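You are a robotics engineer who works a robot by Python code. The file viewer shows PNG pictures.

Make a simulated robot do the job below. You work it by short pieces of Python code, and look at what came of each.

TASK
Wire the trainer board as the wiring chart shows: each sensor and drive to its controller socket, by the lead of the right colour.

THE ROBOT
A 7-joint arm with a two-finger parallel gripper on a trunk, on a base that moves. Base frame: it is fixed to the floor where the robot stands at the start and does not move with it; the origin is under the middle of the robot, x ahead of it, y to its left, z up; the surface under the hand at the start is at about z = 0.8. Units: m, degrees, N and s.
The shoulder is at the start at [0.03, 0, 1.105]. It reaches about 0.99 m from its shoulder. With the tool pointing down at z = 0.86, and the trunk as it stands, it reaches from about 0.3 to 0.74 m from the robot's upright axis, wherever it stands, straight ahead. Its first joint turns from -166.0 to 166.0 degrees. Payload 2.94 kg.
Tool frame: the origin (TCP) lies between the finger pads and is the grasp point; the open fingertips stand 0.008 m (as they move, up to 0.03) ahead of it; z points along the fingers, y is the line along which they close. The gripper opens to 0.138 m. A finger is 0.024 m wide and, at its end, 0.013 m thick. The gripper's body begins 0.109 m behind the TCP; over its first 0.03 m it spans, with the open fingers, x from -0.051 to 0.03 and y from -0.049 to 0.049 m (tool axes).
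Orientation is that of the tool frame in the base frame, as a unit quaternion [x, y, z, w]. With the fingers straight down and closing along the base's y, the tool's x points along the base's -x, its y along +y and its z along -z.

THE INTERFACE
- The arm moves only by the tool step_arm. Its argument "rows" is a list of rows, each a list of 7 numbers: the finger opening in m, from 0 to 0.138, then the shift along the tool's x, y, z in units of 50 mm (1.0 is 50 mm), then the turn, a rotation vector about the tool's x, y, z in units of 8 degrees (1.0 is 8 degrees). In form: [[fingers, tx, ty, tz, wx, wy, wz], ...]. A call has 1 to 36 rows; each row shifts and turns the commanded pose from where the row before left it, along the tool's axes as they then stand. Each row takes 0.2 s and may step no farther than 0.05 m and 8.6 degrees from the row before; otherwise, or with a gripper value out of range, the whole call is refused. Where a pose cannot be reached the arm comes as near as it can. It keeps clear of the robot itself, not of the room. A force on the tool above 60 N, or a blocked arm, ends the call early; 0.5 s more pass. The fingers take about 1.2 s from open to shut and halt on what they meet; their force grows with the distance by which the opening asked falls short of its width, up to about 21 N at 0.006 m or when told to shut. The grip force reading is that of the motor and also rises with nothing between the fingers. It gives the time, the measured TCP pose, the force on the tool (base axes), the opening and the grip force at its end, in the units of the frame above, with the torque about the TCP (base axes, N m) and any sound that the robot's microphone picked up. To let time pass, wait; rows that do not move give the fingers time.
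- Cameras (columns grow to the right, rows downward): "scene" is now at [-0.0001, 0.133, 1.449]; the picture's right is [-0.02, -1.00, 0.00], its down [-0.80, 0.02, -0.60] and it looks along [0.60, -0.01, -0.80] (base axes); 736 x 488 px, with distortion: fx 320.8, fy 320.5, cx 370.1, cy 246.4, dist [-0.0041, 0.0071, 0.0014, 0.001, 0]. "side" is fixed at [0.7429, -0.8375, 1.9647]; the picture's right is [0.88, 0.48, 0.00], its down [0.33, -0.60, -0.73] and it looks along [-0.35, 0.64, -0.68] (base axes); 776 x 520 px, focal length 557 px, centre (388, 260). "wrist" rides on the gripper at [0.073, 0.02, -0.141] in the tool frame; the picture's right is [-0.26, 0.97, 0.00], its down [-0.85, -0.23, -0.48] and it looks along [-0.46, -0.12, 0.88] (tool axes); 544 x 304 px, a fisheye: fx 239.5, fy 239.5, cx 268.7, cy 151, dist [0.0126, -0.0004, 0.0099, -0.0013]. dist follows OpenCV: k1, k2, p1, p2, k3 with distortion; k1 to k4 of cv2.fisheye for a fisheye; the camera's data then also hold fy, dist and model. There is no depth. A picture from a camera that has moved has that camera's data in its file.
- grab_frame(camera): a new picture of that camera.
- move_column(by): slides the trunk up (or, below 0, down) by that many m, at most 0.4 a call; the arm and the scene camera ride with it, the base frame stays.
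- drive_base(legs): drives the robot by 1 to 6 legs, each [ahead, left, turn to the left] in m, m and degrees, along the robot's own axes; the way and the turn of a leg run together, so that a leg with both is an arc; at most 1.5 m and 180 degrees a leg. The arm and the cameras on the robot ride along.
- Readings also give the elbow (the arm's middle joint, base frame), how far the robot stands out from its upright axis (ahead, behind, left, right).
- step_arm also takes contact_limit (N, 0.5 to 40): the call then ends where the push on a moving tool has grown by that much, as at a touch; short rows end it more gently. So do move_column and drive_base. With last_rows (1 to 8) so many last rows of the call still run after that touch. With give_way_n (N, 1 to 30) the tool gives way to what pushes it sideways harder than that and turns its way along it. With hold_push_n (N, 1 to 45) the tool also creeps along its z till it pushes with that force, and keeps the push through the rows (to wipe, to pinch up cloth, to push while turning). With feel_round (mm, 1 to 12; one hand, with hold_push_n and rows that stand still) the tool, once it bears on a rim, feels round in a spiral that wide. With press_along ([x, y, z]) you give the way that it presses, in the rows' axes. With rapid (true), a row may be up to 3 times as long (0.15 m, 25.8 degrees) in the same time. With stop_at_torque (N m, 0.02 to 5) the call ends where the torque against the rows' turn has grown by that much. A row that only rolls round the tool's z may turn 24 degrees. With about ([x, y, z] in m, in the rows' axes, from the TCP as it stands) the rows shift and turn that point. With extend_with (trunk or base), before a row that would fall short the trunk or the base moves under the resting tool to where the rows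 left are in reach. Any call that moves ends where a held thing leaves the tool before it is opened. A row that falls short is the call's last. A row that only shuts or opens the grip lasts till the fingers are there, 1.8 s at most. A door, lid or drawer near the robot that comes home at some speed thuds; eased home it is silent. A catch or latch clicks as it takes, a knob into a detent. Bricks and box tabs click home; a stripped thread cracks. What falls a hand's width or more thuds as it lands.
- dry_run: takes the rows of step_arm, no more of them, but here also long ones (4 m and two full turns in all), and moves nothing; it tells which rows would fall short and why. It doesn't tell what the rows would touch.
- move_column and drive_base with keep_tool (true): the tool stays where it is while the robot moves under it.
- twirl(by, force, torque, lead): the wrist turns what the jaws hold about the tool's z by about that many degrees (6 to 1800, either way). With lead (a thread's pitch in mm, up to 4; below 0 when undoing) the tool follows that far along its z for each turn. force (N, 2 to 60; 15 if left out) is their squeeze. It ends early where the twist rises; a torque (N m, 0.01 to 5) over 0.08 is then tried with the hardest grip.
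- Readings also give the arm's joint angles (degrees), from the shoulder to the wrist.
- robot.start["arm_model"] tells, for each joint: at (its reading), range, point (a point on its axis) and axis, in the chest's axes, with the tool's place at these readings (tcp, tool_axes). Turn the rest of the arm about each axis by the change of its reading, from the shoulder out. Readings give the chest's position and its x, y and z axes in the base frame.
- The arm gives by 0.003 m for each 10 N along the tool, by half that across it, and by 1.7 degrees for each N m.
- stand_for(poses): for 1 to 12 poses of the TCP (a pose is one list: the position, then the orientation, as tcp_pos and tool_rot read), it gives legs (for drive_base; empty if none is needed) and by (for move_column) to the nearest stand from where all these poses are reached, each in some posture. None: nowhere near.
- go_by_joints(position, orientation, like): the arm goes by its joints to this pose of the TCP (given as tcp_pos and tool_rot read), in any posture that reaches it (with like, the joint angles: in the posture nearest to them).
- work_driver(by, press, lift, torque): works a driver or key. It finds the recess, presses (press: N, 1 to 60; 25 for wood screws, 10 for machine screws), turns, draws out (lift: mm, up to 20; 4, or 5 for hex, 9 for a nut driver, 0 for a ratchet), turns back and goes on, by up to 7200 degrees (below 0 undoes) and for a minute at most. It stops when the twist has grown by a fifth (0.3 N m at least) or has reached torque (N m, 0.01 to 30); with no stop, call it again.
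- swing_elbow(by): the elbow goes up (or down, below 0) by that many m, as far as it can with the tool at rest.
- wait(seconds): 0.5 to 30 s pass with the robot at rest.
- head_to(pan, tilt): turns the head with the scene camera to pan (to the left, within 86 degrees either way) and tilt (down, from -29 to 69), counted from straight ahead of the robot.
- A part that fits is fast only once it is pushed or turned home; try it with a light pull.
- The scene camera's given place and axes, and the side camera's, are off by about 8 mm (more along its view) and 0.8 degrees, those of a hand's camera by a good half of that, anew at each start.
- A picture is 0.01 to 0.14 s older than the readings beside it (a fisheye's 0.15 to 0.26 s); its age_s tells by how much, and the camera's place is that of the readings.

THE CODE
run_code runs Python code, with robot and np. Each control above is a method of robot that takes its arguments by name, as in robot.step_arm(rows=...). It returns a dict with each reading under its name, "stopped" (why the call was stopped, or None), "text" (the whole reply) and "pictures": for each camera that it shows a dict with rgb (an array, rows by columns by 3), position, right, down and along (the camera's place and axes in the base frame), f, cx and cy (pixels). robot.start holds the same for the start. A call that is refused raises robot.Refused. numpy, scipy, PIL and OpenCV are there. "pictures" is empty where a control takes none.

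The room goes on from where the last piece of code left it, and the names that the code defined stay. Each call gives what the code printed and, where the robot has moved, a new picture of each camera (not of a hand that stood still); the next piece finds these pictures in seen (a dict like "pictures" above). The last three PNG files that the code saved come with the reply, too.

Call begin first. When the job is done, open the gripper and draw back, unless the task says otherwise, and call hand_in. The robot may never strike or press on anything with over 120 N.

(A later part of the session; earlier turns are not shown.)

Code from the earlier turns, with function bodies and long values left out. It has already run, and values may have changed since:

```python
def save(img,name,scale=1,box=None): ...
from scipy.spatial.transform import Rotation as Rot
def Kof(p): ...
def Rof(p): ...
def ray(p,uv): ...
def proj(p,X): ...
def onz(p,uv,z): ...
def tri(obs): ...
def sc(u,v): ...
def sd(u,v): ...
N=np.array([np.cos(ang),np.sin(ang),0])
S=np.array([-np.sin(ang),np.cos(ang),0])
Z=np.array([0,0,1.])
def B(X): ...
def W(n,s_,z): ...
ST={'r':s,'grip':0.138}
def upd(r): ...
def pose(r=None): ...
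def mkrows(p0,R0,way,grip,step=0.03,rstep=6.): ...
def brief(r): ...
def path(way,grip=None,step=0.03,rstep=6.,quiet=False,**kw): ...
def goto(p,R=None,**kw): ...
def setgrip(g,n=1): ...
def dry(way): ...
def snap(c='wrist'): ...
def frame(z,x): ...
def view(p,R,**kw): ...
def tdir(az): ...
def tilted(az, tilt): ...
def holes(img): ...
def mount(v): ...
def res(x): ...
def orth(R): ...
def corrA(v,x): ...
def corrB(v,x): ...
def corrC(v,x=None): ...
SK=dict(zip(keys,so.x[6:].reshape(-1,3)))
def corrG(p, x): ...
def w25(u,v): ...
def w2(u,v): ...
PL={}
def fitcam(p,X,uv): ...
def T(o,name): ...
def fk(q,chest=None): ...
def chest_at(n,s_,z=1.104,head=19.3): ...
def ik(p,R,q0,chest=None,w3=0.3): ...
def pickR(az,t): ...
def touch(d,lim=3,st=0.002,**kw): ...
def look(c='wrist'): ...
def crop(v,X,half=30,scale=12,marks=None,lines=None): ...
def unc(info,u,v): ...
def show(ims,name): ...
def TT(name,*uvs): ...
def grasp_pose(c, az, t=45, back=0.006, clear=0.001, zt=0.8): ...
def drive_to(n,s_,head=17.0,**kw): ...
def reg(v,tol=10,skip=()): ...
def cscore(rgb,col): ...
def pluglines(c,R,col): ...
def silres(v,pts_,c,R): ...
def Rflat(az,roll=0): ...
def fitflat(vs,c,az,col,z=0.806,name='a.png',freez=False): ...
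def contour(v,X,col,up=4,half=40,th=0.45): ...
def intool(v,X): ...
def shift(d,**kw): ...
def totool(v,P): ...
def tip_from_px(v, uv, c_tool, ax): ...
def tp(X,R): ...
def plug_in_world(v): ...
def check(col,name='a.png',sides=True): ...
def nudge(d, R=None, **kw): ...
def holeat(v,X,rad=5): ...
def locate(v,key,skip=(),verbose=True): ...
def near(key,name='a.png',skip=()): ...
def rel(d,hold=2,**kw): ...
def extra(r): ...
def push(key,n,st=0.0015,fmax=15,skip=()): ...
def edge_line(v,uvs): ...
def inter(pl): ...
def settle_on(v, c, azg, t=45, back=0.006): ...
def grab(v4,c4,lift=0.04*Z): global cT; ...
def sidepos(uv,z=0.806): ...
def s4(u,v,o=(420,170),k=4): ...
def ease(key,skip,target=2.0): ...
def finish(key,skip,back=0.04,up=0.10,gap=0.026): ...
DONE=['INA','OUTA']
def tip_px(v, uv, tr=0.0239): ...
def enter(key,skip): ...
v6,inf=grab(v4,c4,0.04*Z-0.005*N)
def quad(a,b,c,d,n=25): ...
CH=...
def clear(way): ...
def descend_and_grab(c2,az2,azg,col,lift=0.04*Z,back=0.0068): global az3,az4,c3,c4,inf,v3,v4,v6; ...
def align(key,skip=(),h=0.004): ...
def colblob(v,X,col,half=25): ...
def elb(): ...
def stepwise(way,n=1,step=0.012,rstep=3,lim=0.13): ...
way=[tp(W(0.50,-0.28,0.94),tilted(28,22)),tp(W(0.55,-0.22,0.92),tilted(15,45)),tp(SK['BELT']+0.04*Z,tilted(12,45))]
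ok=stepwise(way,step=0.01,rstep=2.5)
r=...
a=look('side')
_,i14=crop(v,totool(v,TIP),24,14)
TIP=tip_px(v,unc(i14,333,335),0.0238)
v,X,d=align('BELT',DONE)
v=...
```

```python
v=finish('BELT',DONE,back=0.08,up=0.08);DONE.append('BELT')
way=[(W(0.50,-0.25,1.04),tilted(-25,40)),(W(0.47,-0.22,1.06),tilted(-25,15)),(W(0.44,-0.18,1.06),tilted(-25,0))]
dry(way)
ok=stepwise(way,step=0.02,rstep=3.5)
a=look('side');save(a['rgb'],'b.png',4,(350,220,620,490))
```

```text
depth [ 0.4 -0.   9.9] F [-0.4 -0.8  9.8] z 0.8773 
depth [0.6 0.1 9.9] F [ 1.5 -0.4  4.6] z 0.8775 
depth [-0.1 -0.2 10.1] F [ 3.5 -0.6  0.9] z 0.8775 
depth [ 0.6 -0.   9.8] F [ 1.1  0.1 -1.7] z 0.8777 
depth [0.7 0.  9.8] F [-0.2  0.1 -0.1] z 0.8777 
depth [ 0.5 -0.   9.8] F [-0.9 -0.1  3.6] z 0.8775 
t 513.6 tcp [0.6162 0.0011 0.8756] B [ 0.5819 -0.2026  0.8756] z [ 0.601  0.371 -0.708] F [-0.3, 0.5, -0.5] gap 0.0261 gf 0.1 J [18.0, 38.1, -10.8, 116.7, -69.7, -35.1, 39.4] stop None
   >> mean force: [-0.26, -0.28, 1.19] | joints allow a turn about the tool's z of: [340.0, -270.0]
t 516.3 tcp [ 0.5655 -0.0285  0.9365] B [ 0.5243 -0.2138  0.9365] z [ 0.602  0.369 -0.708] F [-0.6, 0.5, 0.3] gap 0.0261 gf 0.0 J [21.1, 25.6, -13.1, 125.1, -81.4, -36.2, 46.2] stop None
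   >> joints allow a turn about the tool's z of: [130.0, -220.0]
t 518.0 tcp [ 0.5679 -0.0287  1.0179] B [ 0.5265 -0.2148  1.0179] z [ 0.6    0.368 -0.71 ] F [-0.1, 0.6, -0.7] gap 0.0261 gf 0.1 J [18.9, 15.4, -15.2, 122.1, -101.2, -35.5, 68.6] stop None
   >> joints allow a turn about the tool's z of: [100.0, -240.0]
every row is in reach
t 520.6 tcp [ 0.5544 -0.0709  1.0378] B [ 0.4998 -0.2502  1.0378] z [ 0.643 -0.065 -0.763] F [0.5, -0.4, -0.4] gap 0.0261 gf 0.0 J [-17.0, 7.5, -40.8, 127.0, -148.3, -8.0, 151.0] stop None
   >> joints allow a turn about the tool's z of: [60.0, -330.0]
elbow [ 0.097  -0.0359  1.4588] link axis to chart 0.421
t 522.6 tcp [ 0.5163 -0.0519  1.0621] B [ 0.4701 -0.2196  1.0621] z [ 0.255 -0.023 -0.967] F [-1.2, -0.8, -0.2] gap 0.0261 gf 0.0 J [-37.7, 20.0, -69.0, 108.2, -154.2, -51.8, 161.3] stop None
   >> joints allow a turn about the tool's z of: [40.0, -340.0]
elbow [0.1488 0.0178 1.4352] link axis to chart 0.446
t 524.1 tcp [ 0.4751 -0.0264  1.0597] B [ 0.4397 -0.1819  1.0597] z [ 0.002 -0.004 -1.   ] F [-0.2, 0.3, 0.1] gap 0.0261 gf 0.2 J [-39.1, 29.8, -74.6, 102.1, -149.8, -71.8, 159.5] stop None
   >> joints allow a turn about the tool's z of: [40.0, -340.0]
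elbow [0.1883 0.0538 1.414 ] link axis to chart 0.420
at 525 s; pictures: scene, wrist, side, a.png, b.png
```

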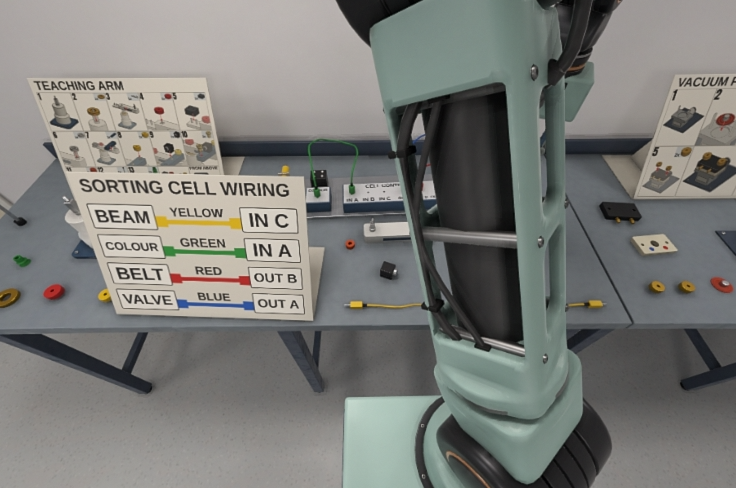

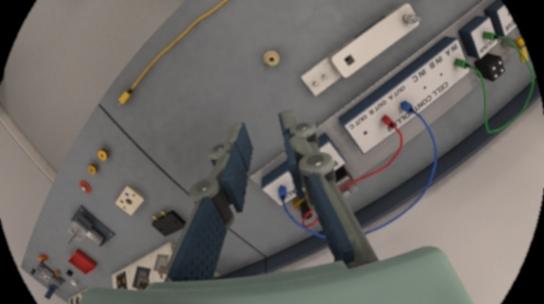

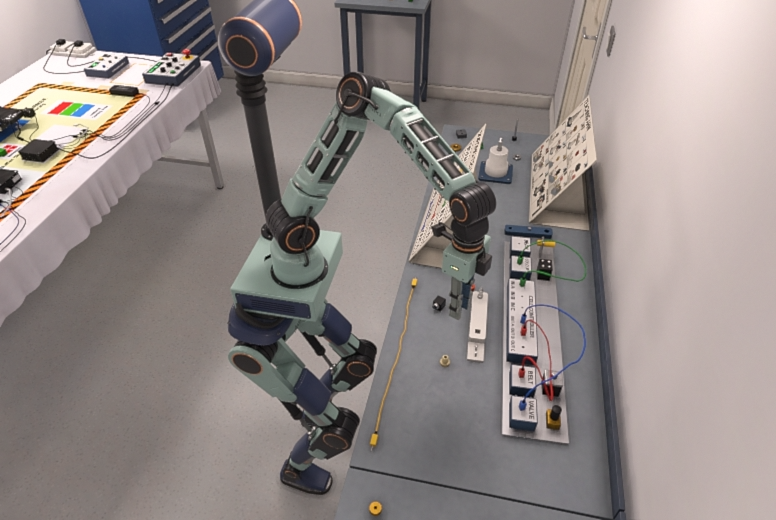

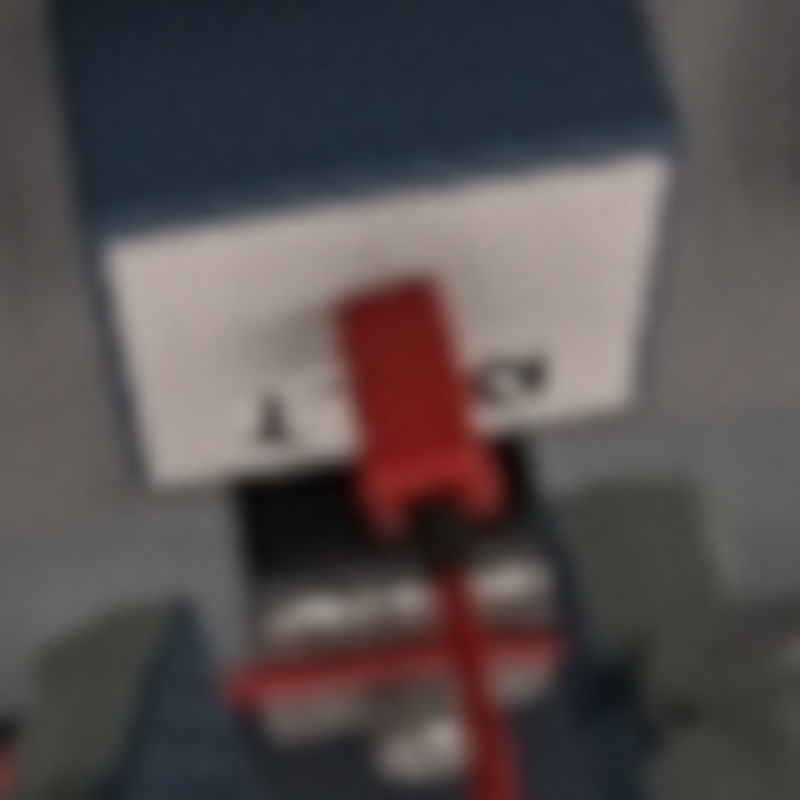

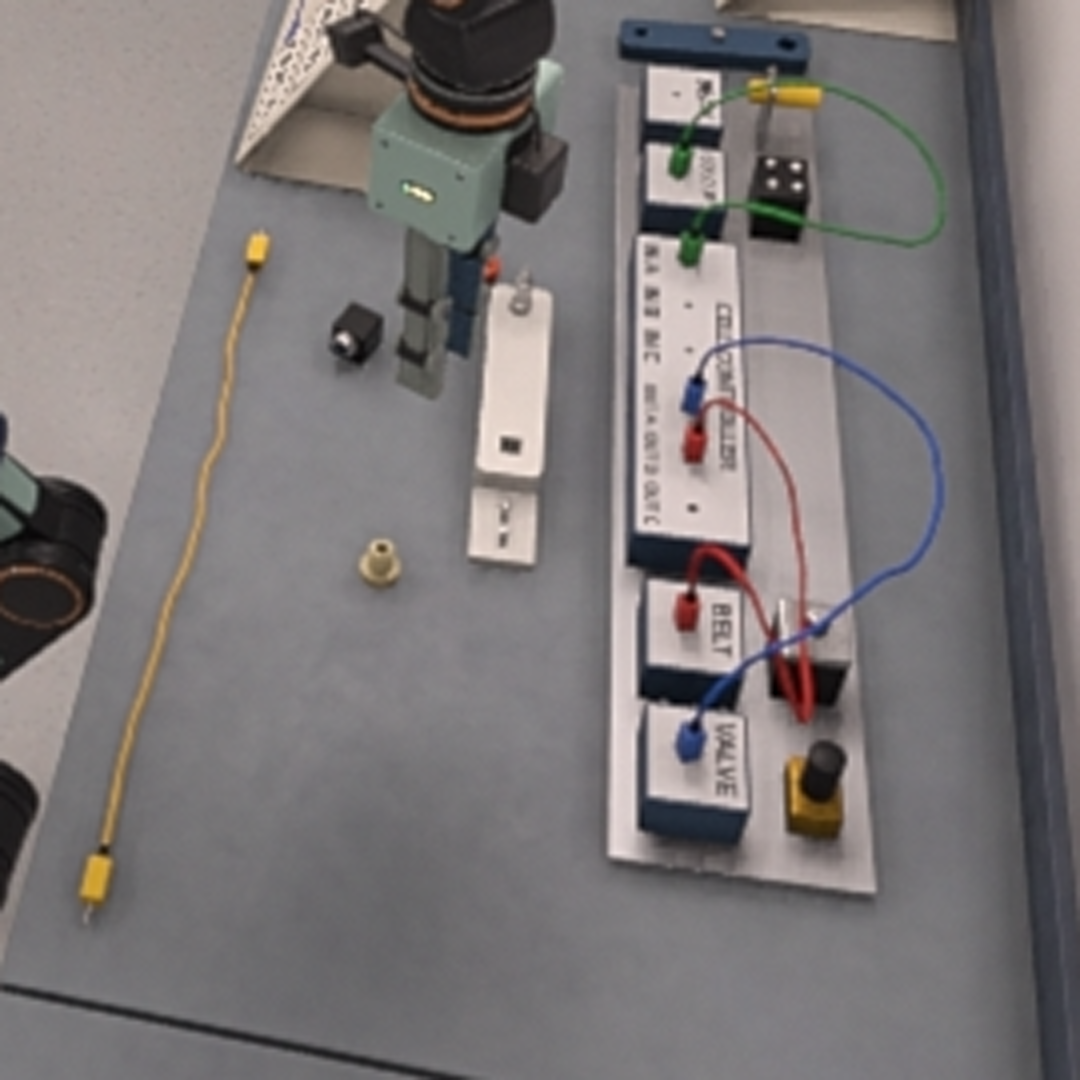

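```python
r=drive_to(-0.04,-0.03)
pt=W(0.40,-0.15,1.08);Rt=tilted(-60,0)
q,e=ik(pt,Rt,np.array([15,15,0,105,0,60,40.]));print(q,e)
try:
    r=upd(robot.go_by_joints(position=[float(x) for x in pt],orientation=[float(x) for x in Rot.from_matrix(Rt).as_quat()],like=[float(x) for x in q]));brief(r);elb()
except robot.Refused as ex_: print('refused',ex_)
```

```text
t 525.6 tcp [ 0.4432 -0.0327  1.0586] B [ 0.4075 -0.1773  1.0586] z [ 0.002 -0.002 -1.   ] F [-0.8, -0.5, -1.1] gap 0.0261 gf 0.0 J [-39.0, 29.8, -74.5, 102.0, -149.8, -71.7, 159.5] stop None
base [-0.0441 -0.0298  0.    ] 17.1 [0.509, 0.283, 0.283, 0.283]
[ 14.2607   9.5668   0.0025 102.8537  -0.0029  67.5867  43.6781] 1.4126143417173548e-05
refused it found no way there; nothing moved
at 526 s; pictures: scene, wrist, side
```

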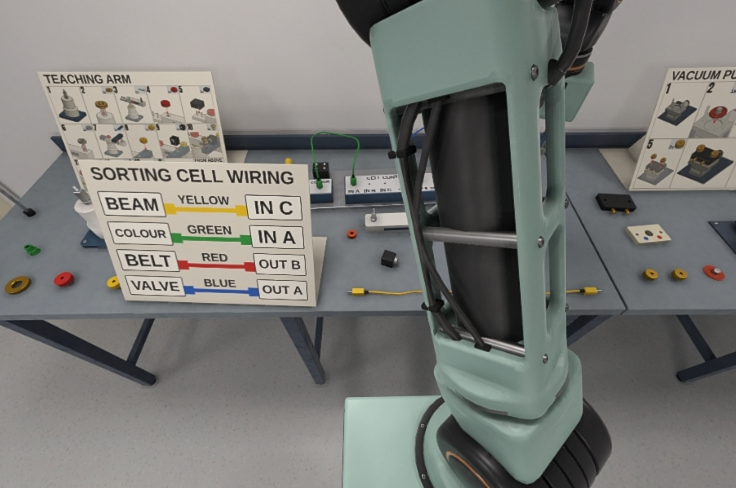

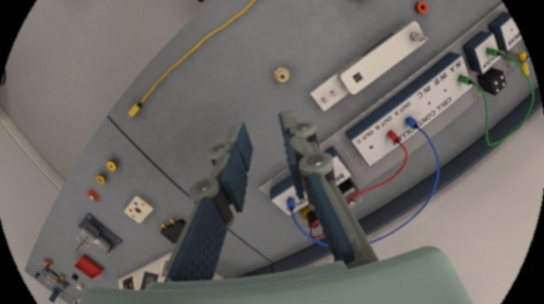

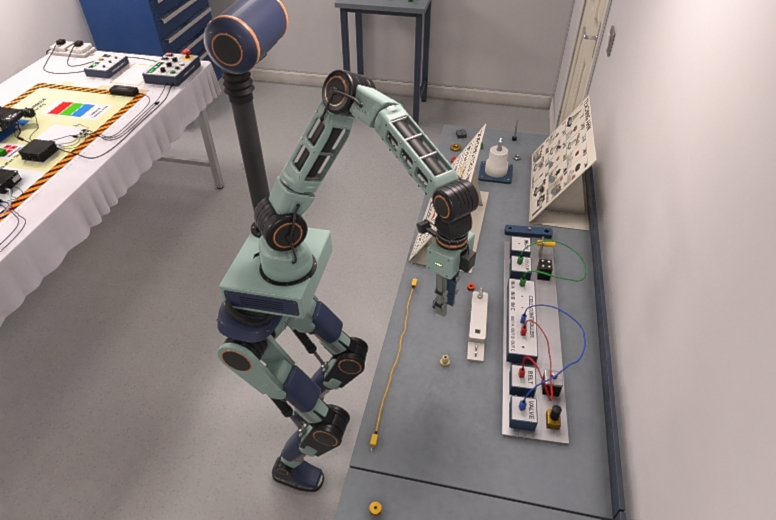

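```python
qs=[np.array(ST['r']['joint angles'],float)]+[np.array(x,float) for x in ([15,12,-15,120,-100,-35,75],[22,10,0,122,-40,-28,25],[22,10,0,122,0,-20,-5],[20,10,0,116,0,25,10],[14,10,0,104,0,66,43])]
segs=[]
for a_,b_ in zip(qs[:-1],qs[1:]):
    seg=[fk(a_+(b_-a_)*t)[:2] for t in np.linspace(0,1,4)[1:]];segs.append(seg)
    print([B(p).round(2) for p,R in seg])
```

```text
[array([ 0.46, -0.16,  1.02]), array([ 0.51, -0.16,  1.03]), array([ 0.53, -0.18,  1.07])]
[array([ 0.56, -0.18,  1.1 ]), array([ 0.58, -0.19,  1.14]), array([ 0.59, -0.21,  1.16])]
[array([ 0.59, -0.24,  1.16]), array([ 0.58, -0.27,  1.15]), array([ 0.56, -0.29,  1.14])]
[array([ 0.55, -0.27,  1.1 ]), array([ 0.52, -0.25,  1.06]), array([ 0.48, -0.23,  1.04])]
[array([ 0.46, -0.2 ,  1.04]), array([ 0.43, -0.17,  1.05]), array([ 0.4 , -0.15,  1.07])]
at 526 s; pictures: none, as the robot has not moved
```

```python
for seg in segs:
    r=path(seg,step=0.02,rstep=4)
    if elb()<0.15 or r['stopped']: break
```

```text
t 529.6 tcp [0.5571 0.0005 1.0672] B [ 0.526  -0.1837  1.0672] z [ 0.647  0.4   -0.649] F [0.4, 0.3, -0.4] gap 0.0261 gf 0.0 J [-15.3, 16.6, -49.4, 119.9, -94.1, -43.5, 74.0] stop None
   >> joints allow a turn about the tool's z of: [90.0, -240.0]
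elbow [ 0.1129 -0.0287  1.4397] link axis to chart 0.463
t 531.5 tcp [ 0.6246 -0.0009  1.1575] B [ 0.5892 -0.2073  1.1575] z [ 0.917  0.229 -0.328] F [-0.4, -0.5, 0.2] gap 0.0261 gf 0.1 J [-21.6, 13.8, -48.1, 122.0, -47.0, -34.3, 38.9] stop None
   >> joints allow a turn about the tool's z of: [140.0, -310.0]
elbow [ 0.0978 -0.0196  1.4492] link axis to chart 0.428
t 533.1 tcp [ 0.6258 -0.085   1.1424] B [ 0.5625 -0.2871  1.1424] z [ 0.927 -0.074 -0.369] F [-1.4, -0.1, -0.8] gap 0.0261 gf 0.1 J [-28.6, 16.6, -56.8, 122.4, -24.8, -23.6, 29.7] stop None
   >> joints allow a turn about the tool's z of: [320.0, -310.0]
elbow [ 0.1072 -0.0027  1.4414] link axis to chart 0.426
t 536.5 tcp [ 0.528  -0.0576  1.0377] B [ 0.4793 -0.2289  1.0377] z [ 0.482 -0.03  -0.876] F [0.1, 0.9, -0.3] gap 0.0261 gf 0.1 J [48.3, 11.7, 31.9, 115.7, -16.5, 26.3, 24.6] stop None
   >> joints allow a turn about the tool's z of: [160.0, -240.0]
elbow [ 0.0654 -0.0992  1.4504] link axis to chart 0.432
t 539.3 tcp [ 0.4281 -0.0075  1.07  ] B [ 0.4016 -0.1486  1.07  ] z [ 0.001  0.002 -1.   ] F [0.2, 0.2, 0.1] gap 0.0261 gf 0.0 J [41.0, 11.5, 31.0, 104.0, -6.5, 66.2, 49.0] stop None
   >> joints allow a turn about the tool's z of: [130.0, -270.0]
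elbow [ 0.0721 -0.0863  1.4527] link axis to chart 0.440
at 539 s; pictures: scene, wrist, side
```

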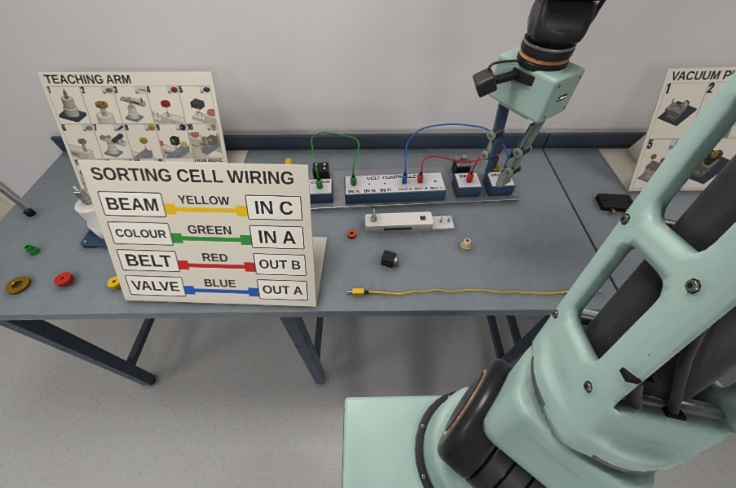

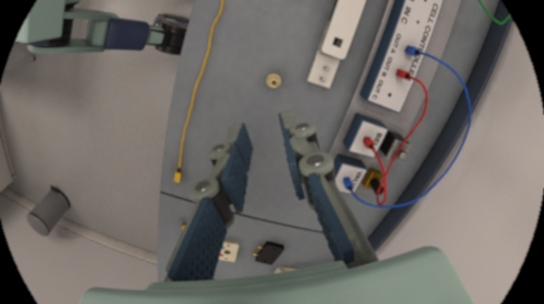

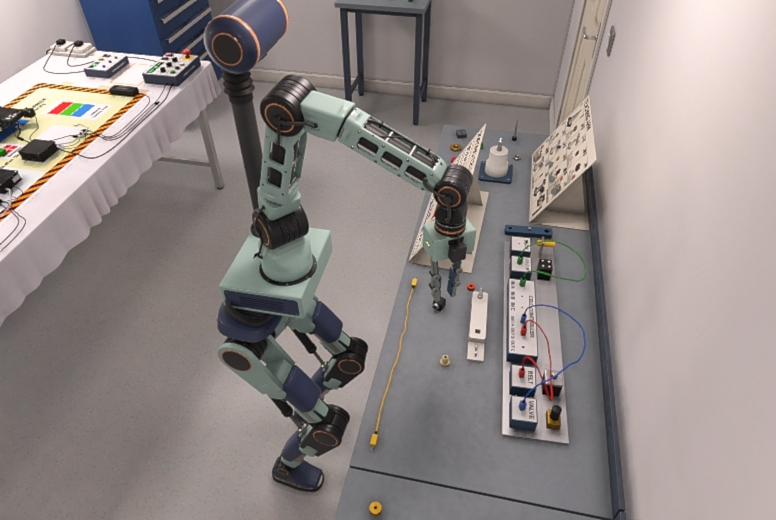

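```python
c=PL['yL'].copy();c[2]=0.806
p,R=grasp_pose(c,87,45,0.0068)
way=[(W(0.36,-0.02,1.0),tilted(-93,-5)),(W(0.325,0.06,0.94),pickR(87,32)),(p+0.055*Z,R)]
clear(way);dry(way)
ok=stepwise(way,step=0.02,rstep=4)
v2=look()
c2,az2=fitflat([v2],c,87,'y')
```

```text
chart 0.156 wall 0.379
chart 0.122 wall 0.427
chart 0.094 wall 0.466
every row is in reach
t 541.5 tcp [0.3457 0.0995 0.9984] B [ 0.3592 -0.0204  0.9984] z [-0.022  0.077 -0.997] F [0.9, -0.1, 0.1] gap 0.0261 gf 0.1 J [29.4, 7.5, 31.8, 121.7, 0.8, 51.7, 92.5] stop None
   >> joints allow a turn about the tool's z of: [80.0, -330.0]
elbow [ 0.0599 -0.0538  1.4571] link axis to chart 0.319
t 543.4 tcp [0.287  0.1655 0.9398] B [0.3256 0.0613 0.9398] z [-0.15   0.513 -0.846] F [0.1, 0.7, -0.3] gap 0.0261 gf 0.1 J [43.8, 17.4, 40.1, 133.8, 34.0, 40.1, 58.4] stop None
   >> joints allow a turn about the tool's z of: [120.0, -320.0]
elbow [ 0.0967 -0.112   1.4409] link axis to chart 0.316
t 544.8 tcp [0.2579 0.1874 0.8862] B [0.3053 0.0916 0.8862] z [-0.203  0.677 -0.708] F [-0.3, 0.7, 0.0] gap 0.0261 gf 0.0 J [49.9, 35.9, 43.2, 138.0, 43.1, 30.4, 39.4] stop None
   >> joints allow a turn about the tool's z of: [150.0, -320.0]
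elbow [ 0.147  -0.1977  1.3804] link axis to chart 0.318
plug [0.3054 0.1117 0.806 ] az 86.8 off 0.23 rms 0.32
at 545 s; pictures: scene, wrist, side, a.png
```

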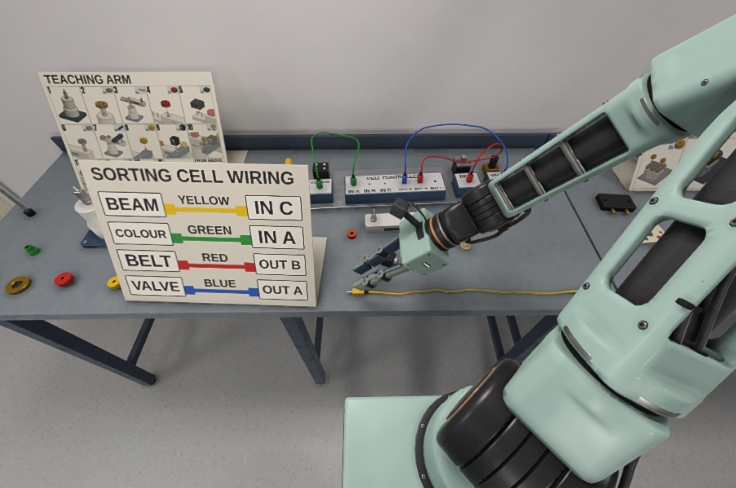

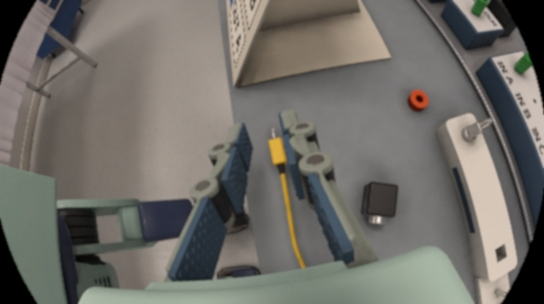

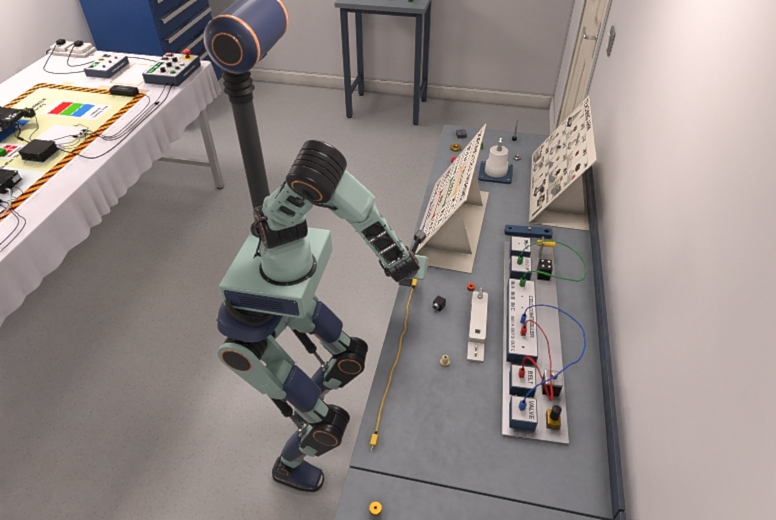

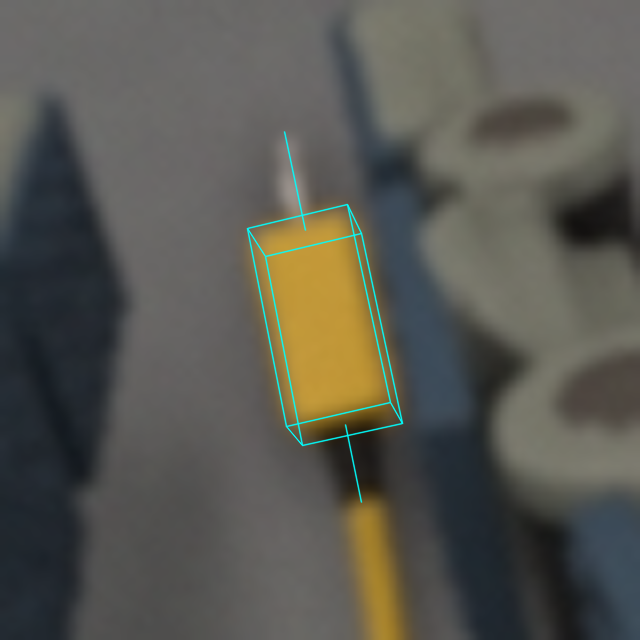

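```python
print(descend_and_grab(c2,az2,87,'y',0.04*Z-0.002*S+0.005*N));elb()
```

```text
t 547.5 tcp [0.2572 0.1878 0.8431] B [0.3048 0.0922 0.8431] z [-0.198  0.677 -0.709] F [1.4, -0.3, -0.2] gap 0.0261 gf 0.1 J [48.7, 45.0, 41.0, 137.2, 43.2, 23.4, 34.6] stop None
   >> joints allow a turn about the tool's z of: [160.0, -310.0]
plug [0.3066 0.1116 0.806 ] az 87.1 off 0.17 rms 0.52
in tool [-0.013   0.0002  0.0401]
t 548.9 tcp [0.2579 0.1885 0.8334] B [0.3057 0.0927 0.8334] z [-0.203  0.682 -0.703] F [0.1, 0.1, -0.7] gap 0.0261 gf 0.1 J [48.3, 47.2, 40.1, 136.3, 42.6, 23.0, 33.6] stop None
   >> joints allow a turn about the tool's z of: [160.0, -310.0]
t 551.2 tcp [0.2573 0.1882 0.8286] B [0.305  0.0926 0.8286] z [-0.201  0.683 -0.703] F [0.2, -0.8, 0.6] gap 0.0267 gf 0.2 J [48.4, 48.2, 39.9, 136.2, 42.5, 22.3, 33.0] stop stopped in row 9: the force on the tool changed by as much as was asked; the commanded pose now lies on the row's line, as far along as the tool got
   >> joints allow a turn about the tool's z of: [160.0, -310.0] | stopped in row 9: the force on the tool changed by as much as was asked; the commanded pose now lies on the row's line, as far along as the tool got
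t 551.9 tcp [0.2561 0.1889 0.8305] B [0.3041 0.0936 0.8305] z [-0.201  0.681 -0.704] F [0.1, 0.2, 0.0] gap 0.026 gf 0.0 J [48.2, 48.0, 40.0, 136.2, 42.6, 22.3, 33.2] stop None
   >> mean force: [-0.28, 0.09, 0.31] | joints allow a turn about the tool's z of: [160.0, -310.0]
plug [0.3054 0.1122 0.806 ] az 86.4 off 0.10 rms 0.53
in tool [-0.0042 -0.0001  0.0308] [ 0.1872 -0.2335  1.3254]
t 553.0 tcp [0.2562 0.1889 0.8305] B [0.3042 0.0936 0.8305] z [-0.201  0.681 -0.704] F [-0.1, -0.1, 0.7] gap 0.016 gf 0.1 J [48.2, 48.0, 40.0, 136.2, 42.6, 22.3, 33.2] stop None
   >> mean force: [-0.06, -0.14, -0.28] | joints allow a turn about the tool's z of: [160.0, -310.0]
t 553.8 tcp [0.2562 0.1889 0.8304] B [0.3042 0.0936 0.8304] z [-0.201  0.681 -0.704] F [0.2, 0.1, -0.8] gap 0.0133 gf 20.8 J [48.2, 48.0, 40.0, 136.2, 42.6, 22.3, 33.2] stop None
   >> mean force: [-0.37, 0.42, 0.18] | joints allow a turn about the tool's z of: [160.0, -310.0]
t 555.8 tcp [0.2622 0.1878 0.8681] B [0.3095 0.0906 0.8681] z [-0.201  0.681 -0.704] F [1.5, -0.1, -0.4] gap 0.0133 gf 21.2 J [48.6, 39.8, 41.4, 136.7, 43.1, 28.7, 37.4] stop None
   >> joints allow a turn about the tool's z of: [150.0, -310.0]
[-0.0045  0.      0.0311] (235, 103, 10)
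True
elbow [ 0.1617 -0.2098  1.3654] link axis to chart 0.315
at 556 s; pictures: scene, wrist, side, c.png, b.png, a.png
```

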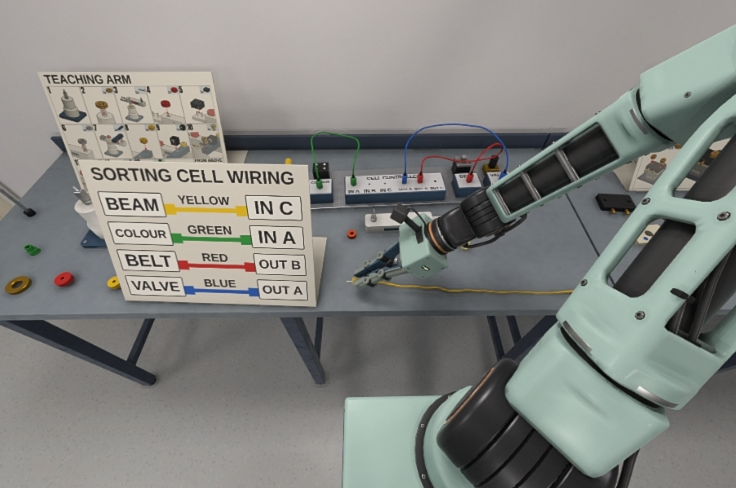

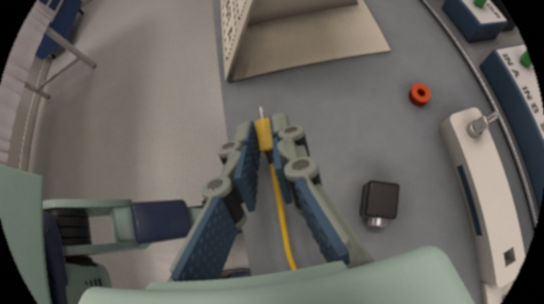

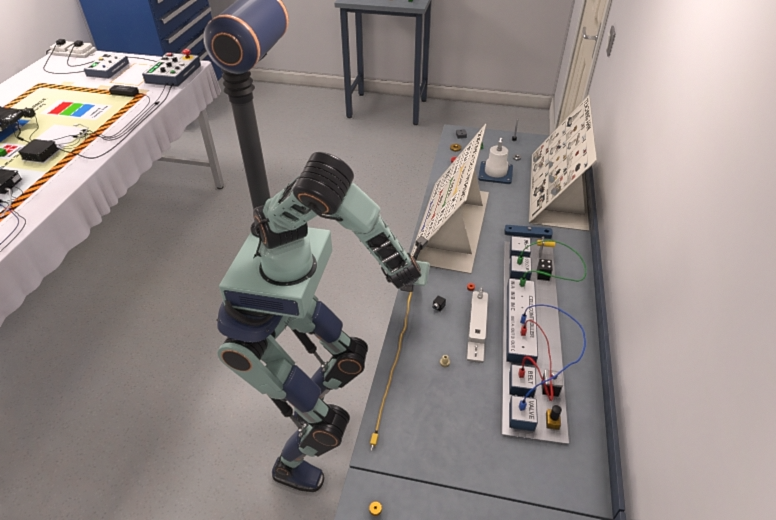

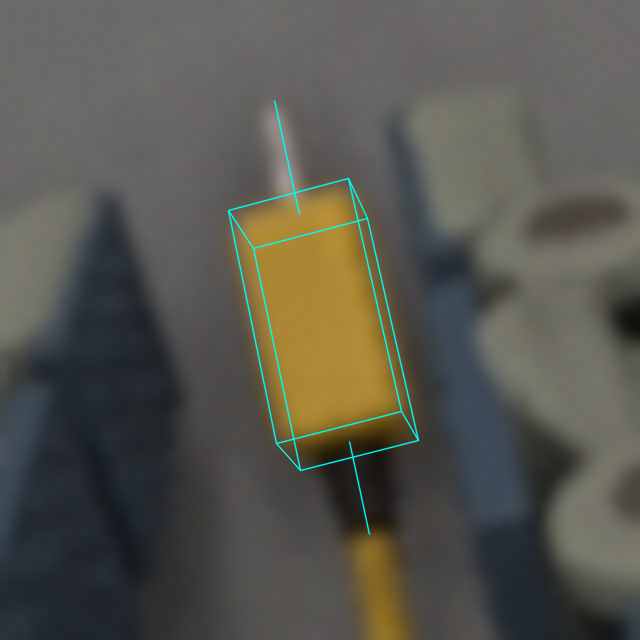

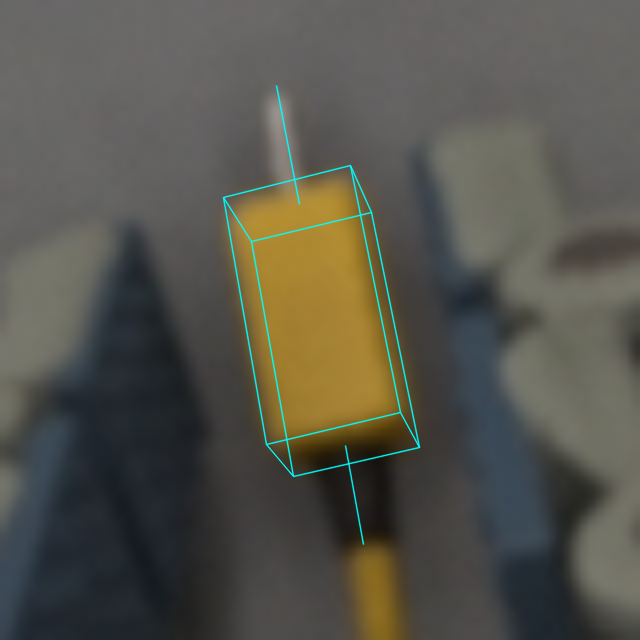

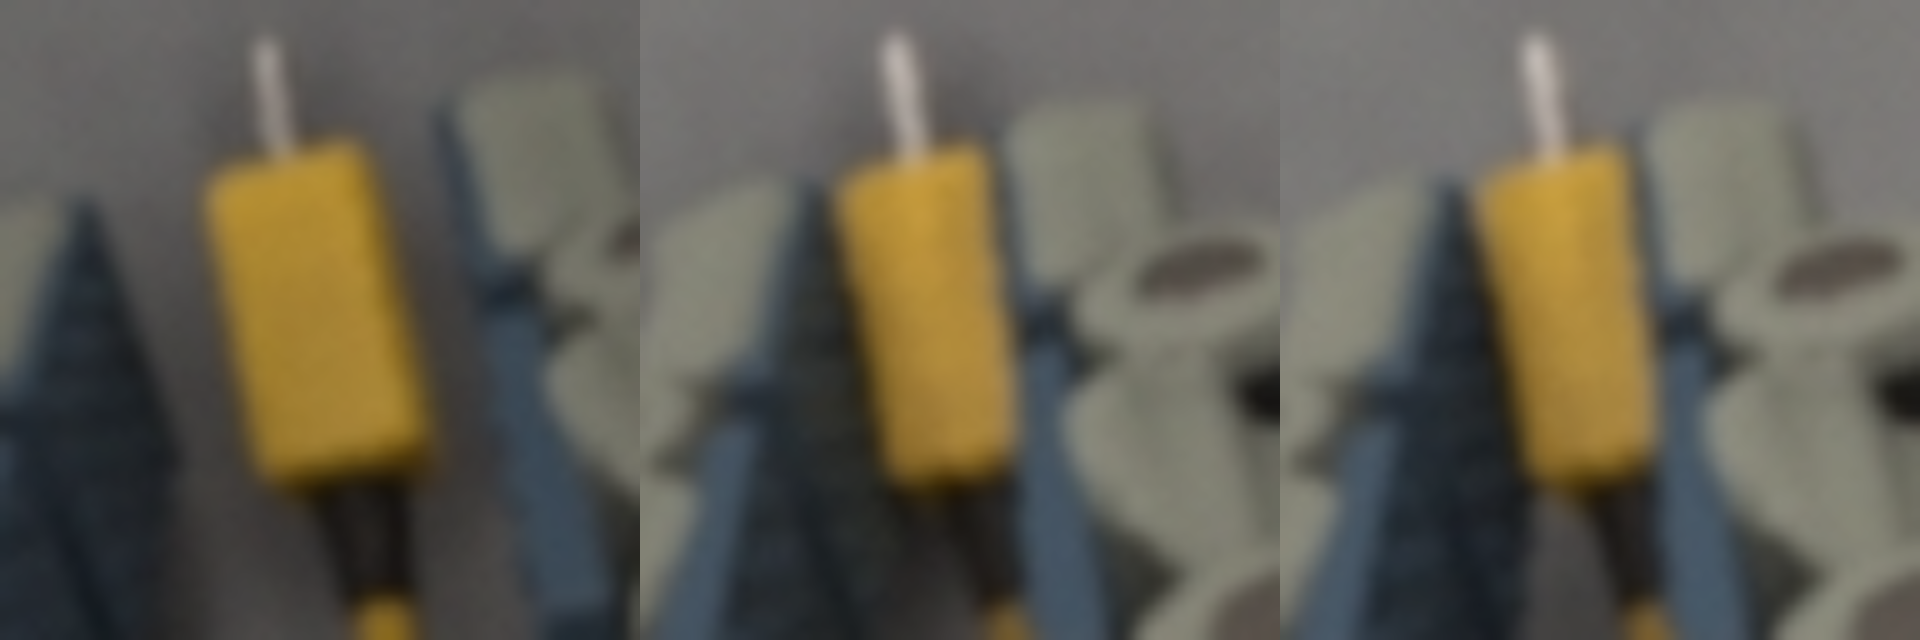

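```python
TIP=tip_px(v6,unc(inf,256,36),0.0243);print(TIP)
way=[tp(W(0.32,0.10,0.93),pickR(87,38)),tp(W(0.34,0.02,1.03),pickR(85,15)),tp(W(0.39,-0.06,1.09),tilted(-95,5)),tp(W(0.48,-0.12,1.09),tilted(-75,15)),tp(W(0.56,-0.13,1.07),tilted(-50,25))]
clear(way);dry(way)
r=path(way,step=0.012,rstep=3);elb()
a=look('side');save(a['rgb'],'b.png',4,(350,220,620,490))
```

```text
[ 0.0145 -0.0006  0.0489]
chart 0.094 wall 0.473
chart 0.129 wall 0.452
chart 0.194 wall 0.394
chart 0.250 wall 0.318
chart 0.235 wall 0.267
every row is in reach
t 569.0 tcp [0.5655 0.0688 1.1218] B [ 0.5565 -0.122   1.1218] z [ 0.365 -0.214 -0.906] F [-0.3, 0.9, -0.1] gap 0.0133 gf 20.7 J [-19.6, 20.4, -23.9, 87.2, -11.4, 56.8, 51.2] stop None
   >> joints allow a turn about the tool's z of: [170.0, -240.0]
elbow [0.1394 0.003  1.433 ] link axis to chart 0.386
at 569 s; pictures: scene, wrist, side, b.png
```

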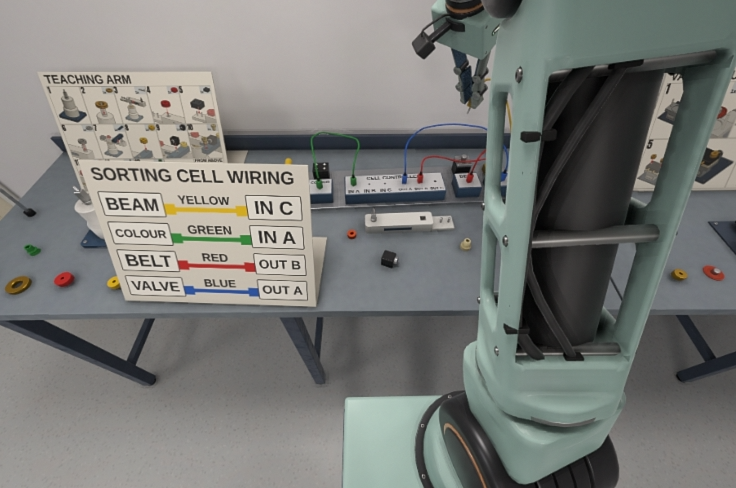

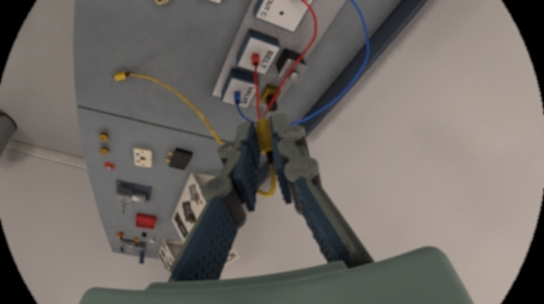

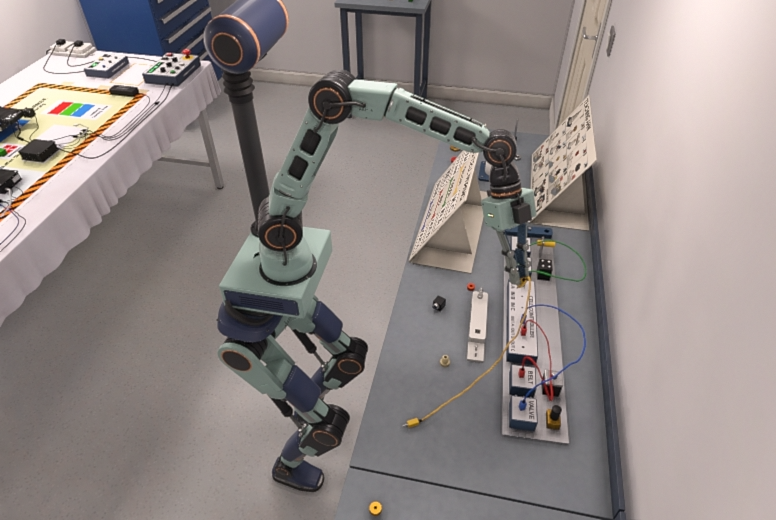

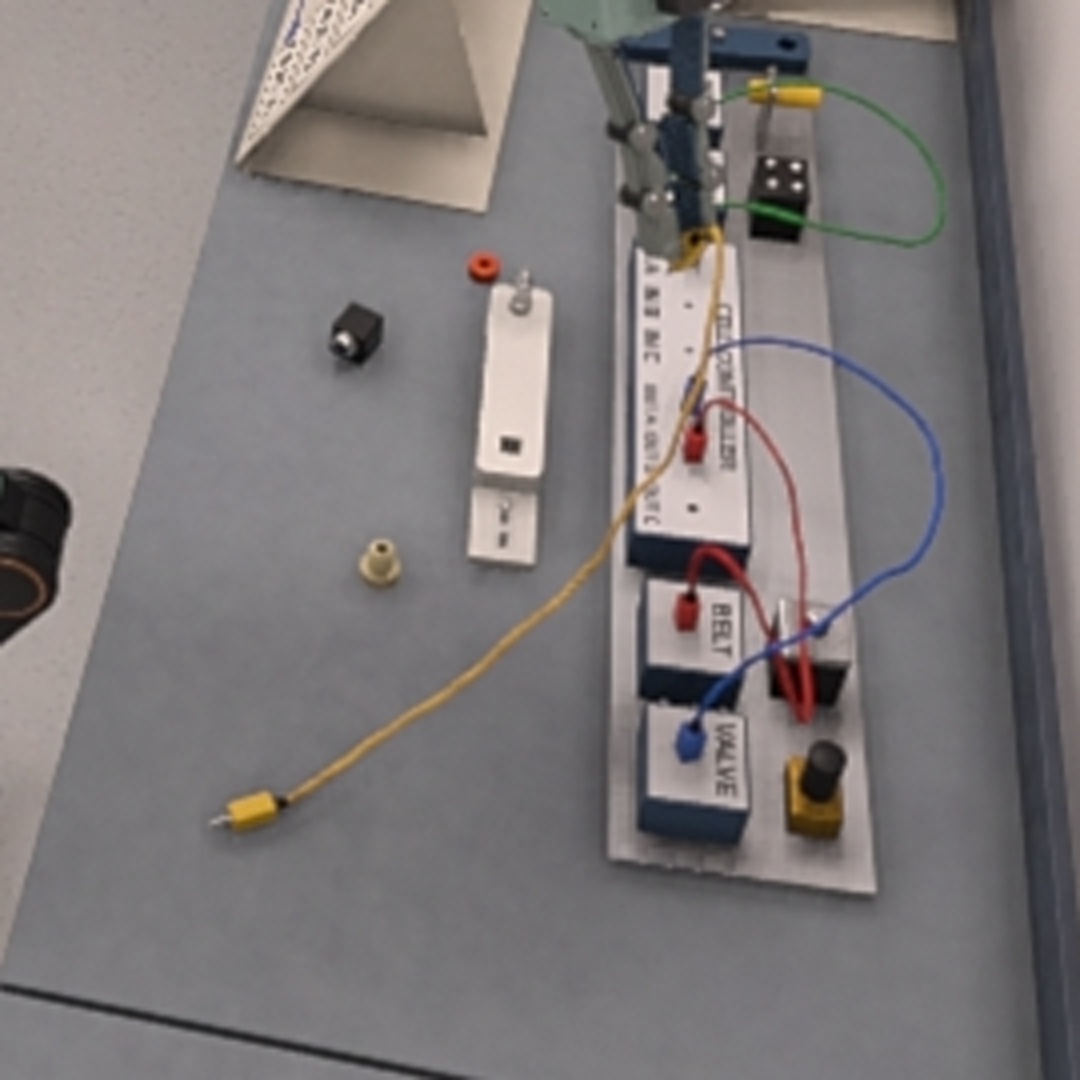

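```python
way=[tp(W(0.56,-0.06,1.0),tilted(-20,38)),tp(W(0.57,0.02,0.92),tilted(10,45)),tp(SK['INC']+0.04*Z,tilted(12,45))]
clear(way);dry(way)
ok=stepwise(way,step=0.01,rstep=2.5)
if ok:
    r=path([tp(SK['INC']+0.02*Z,tilted(12,45))],step=0.006,contact_limit=3)
    v,X,d=near('INC',skip=DONE)
a=look('side');save(a['rgb'],'b.png',4,(350,220,620,490))
```

```text
chart 0.155 wall 0.266
chart 0.141 wall 0.292
chart 0.141 wall 0.254
every row is in reach
t 572.7 tcp [0.5302 0.1281 1.0478] B [ 0.5427 -0.0543  1.0478] z [ 0.613 -0.004 -0.79 ] F [0.0, -0.3, -0.9] gap 0.0133 gf 20.9 J [-27.8, 12.2, -23.6, 116.8, -29.9, 19.4, 49.4] stop None
   >> joints allow a turn about the tool's z of: [210.0, -240.0]
elbow [0.0876 0.0067 1.4497] link axis to chart 0.281
t 575.6 tcp [0.5095 0.196  0.965 ] B [0.5456 0.0166 0.965 ] z [ 0.618  0.342 -0.708] F [0.9, -0.1, 0.1] gap 0.0133 gf 21.2 J [-20.0, 20.3, -17.6, 127.9, -39.2, -16.1, 36.3] stop None
   >> joints allow a turn about the tool's z of: [310.0, -300.0]
elbow [0.1368 0.0082 1.4309] link axis to chart 0.239
t 577.3 tcp [0.5462 0.2142 0.9292] B [0.5863 0.0216 0.9292] z [ 0.609  0.364 -0.704] F [-0.7, 0.6, -0.4] gap 0.0133 gf 21.1 J [-16.9, 29.5, -15.1, 120.5, -40.9, -19.1, 37.1] stop None
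   >> joints allow a turn about the tool's z of: [310.0, -300.0]
elbow [0.1893 0.0124 1.4057] link axis to chart 0.217
t 578.6 tcp [0.5452 0.2167 0.9102] B [0.5862 0.0243 0.9102] z [ 0.598  0.37  -0.711] F [0.0, 0.4, -0.7] gap 0.0133 gf 20.8 J [-17.2, 32.2, -15.5, 120.3, -39.1, -21.2, 36.2] stop None
   >> joints allow a turn about the tool's z of: [310.0, -290.0]
seen ['INB', 'INC', 'OUTC'] off [0.4 0.3 0.5] socket-tip mm [  0.5  -1.4 -19.9] res 0.20
mean F [0.24, -0.06, -0.45]
at 580 s; pictures: scene, wrist, side, a.png, b.png
```

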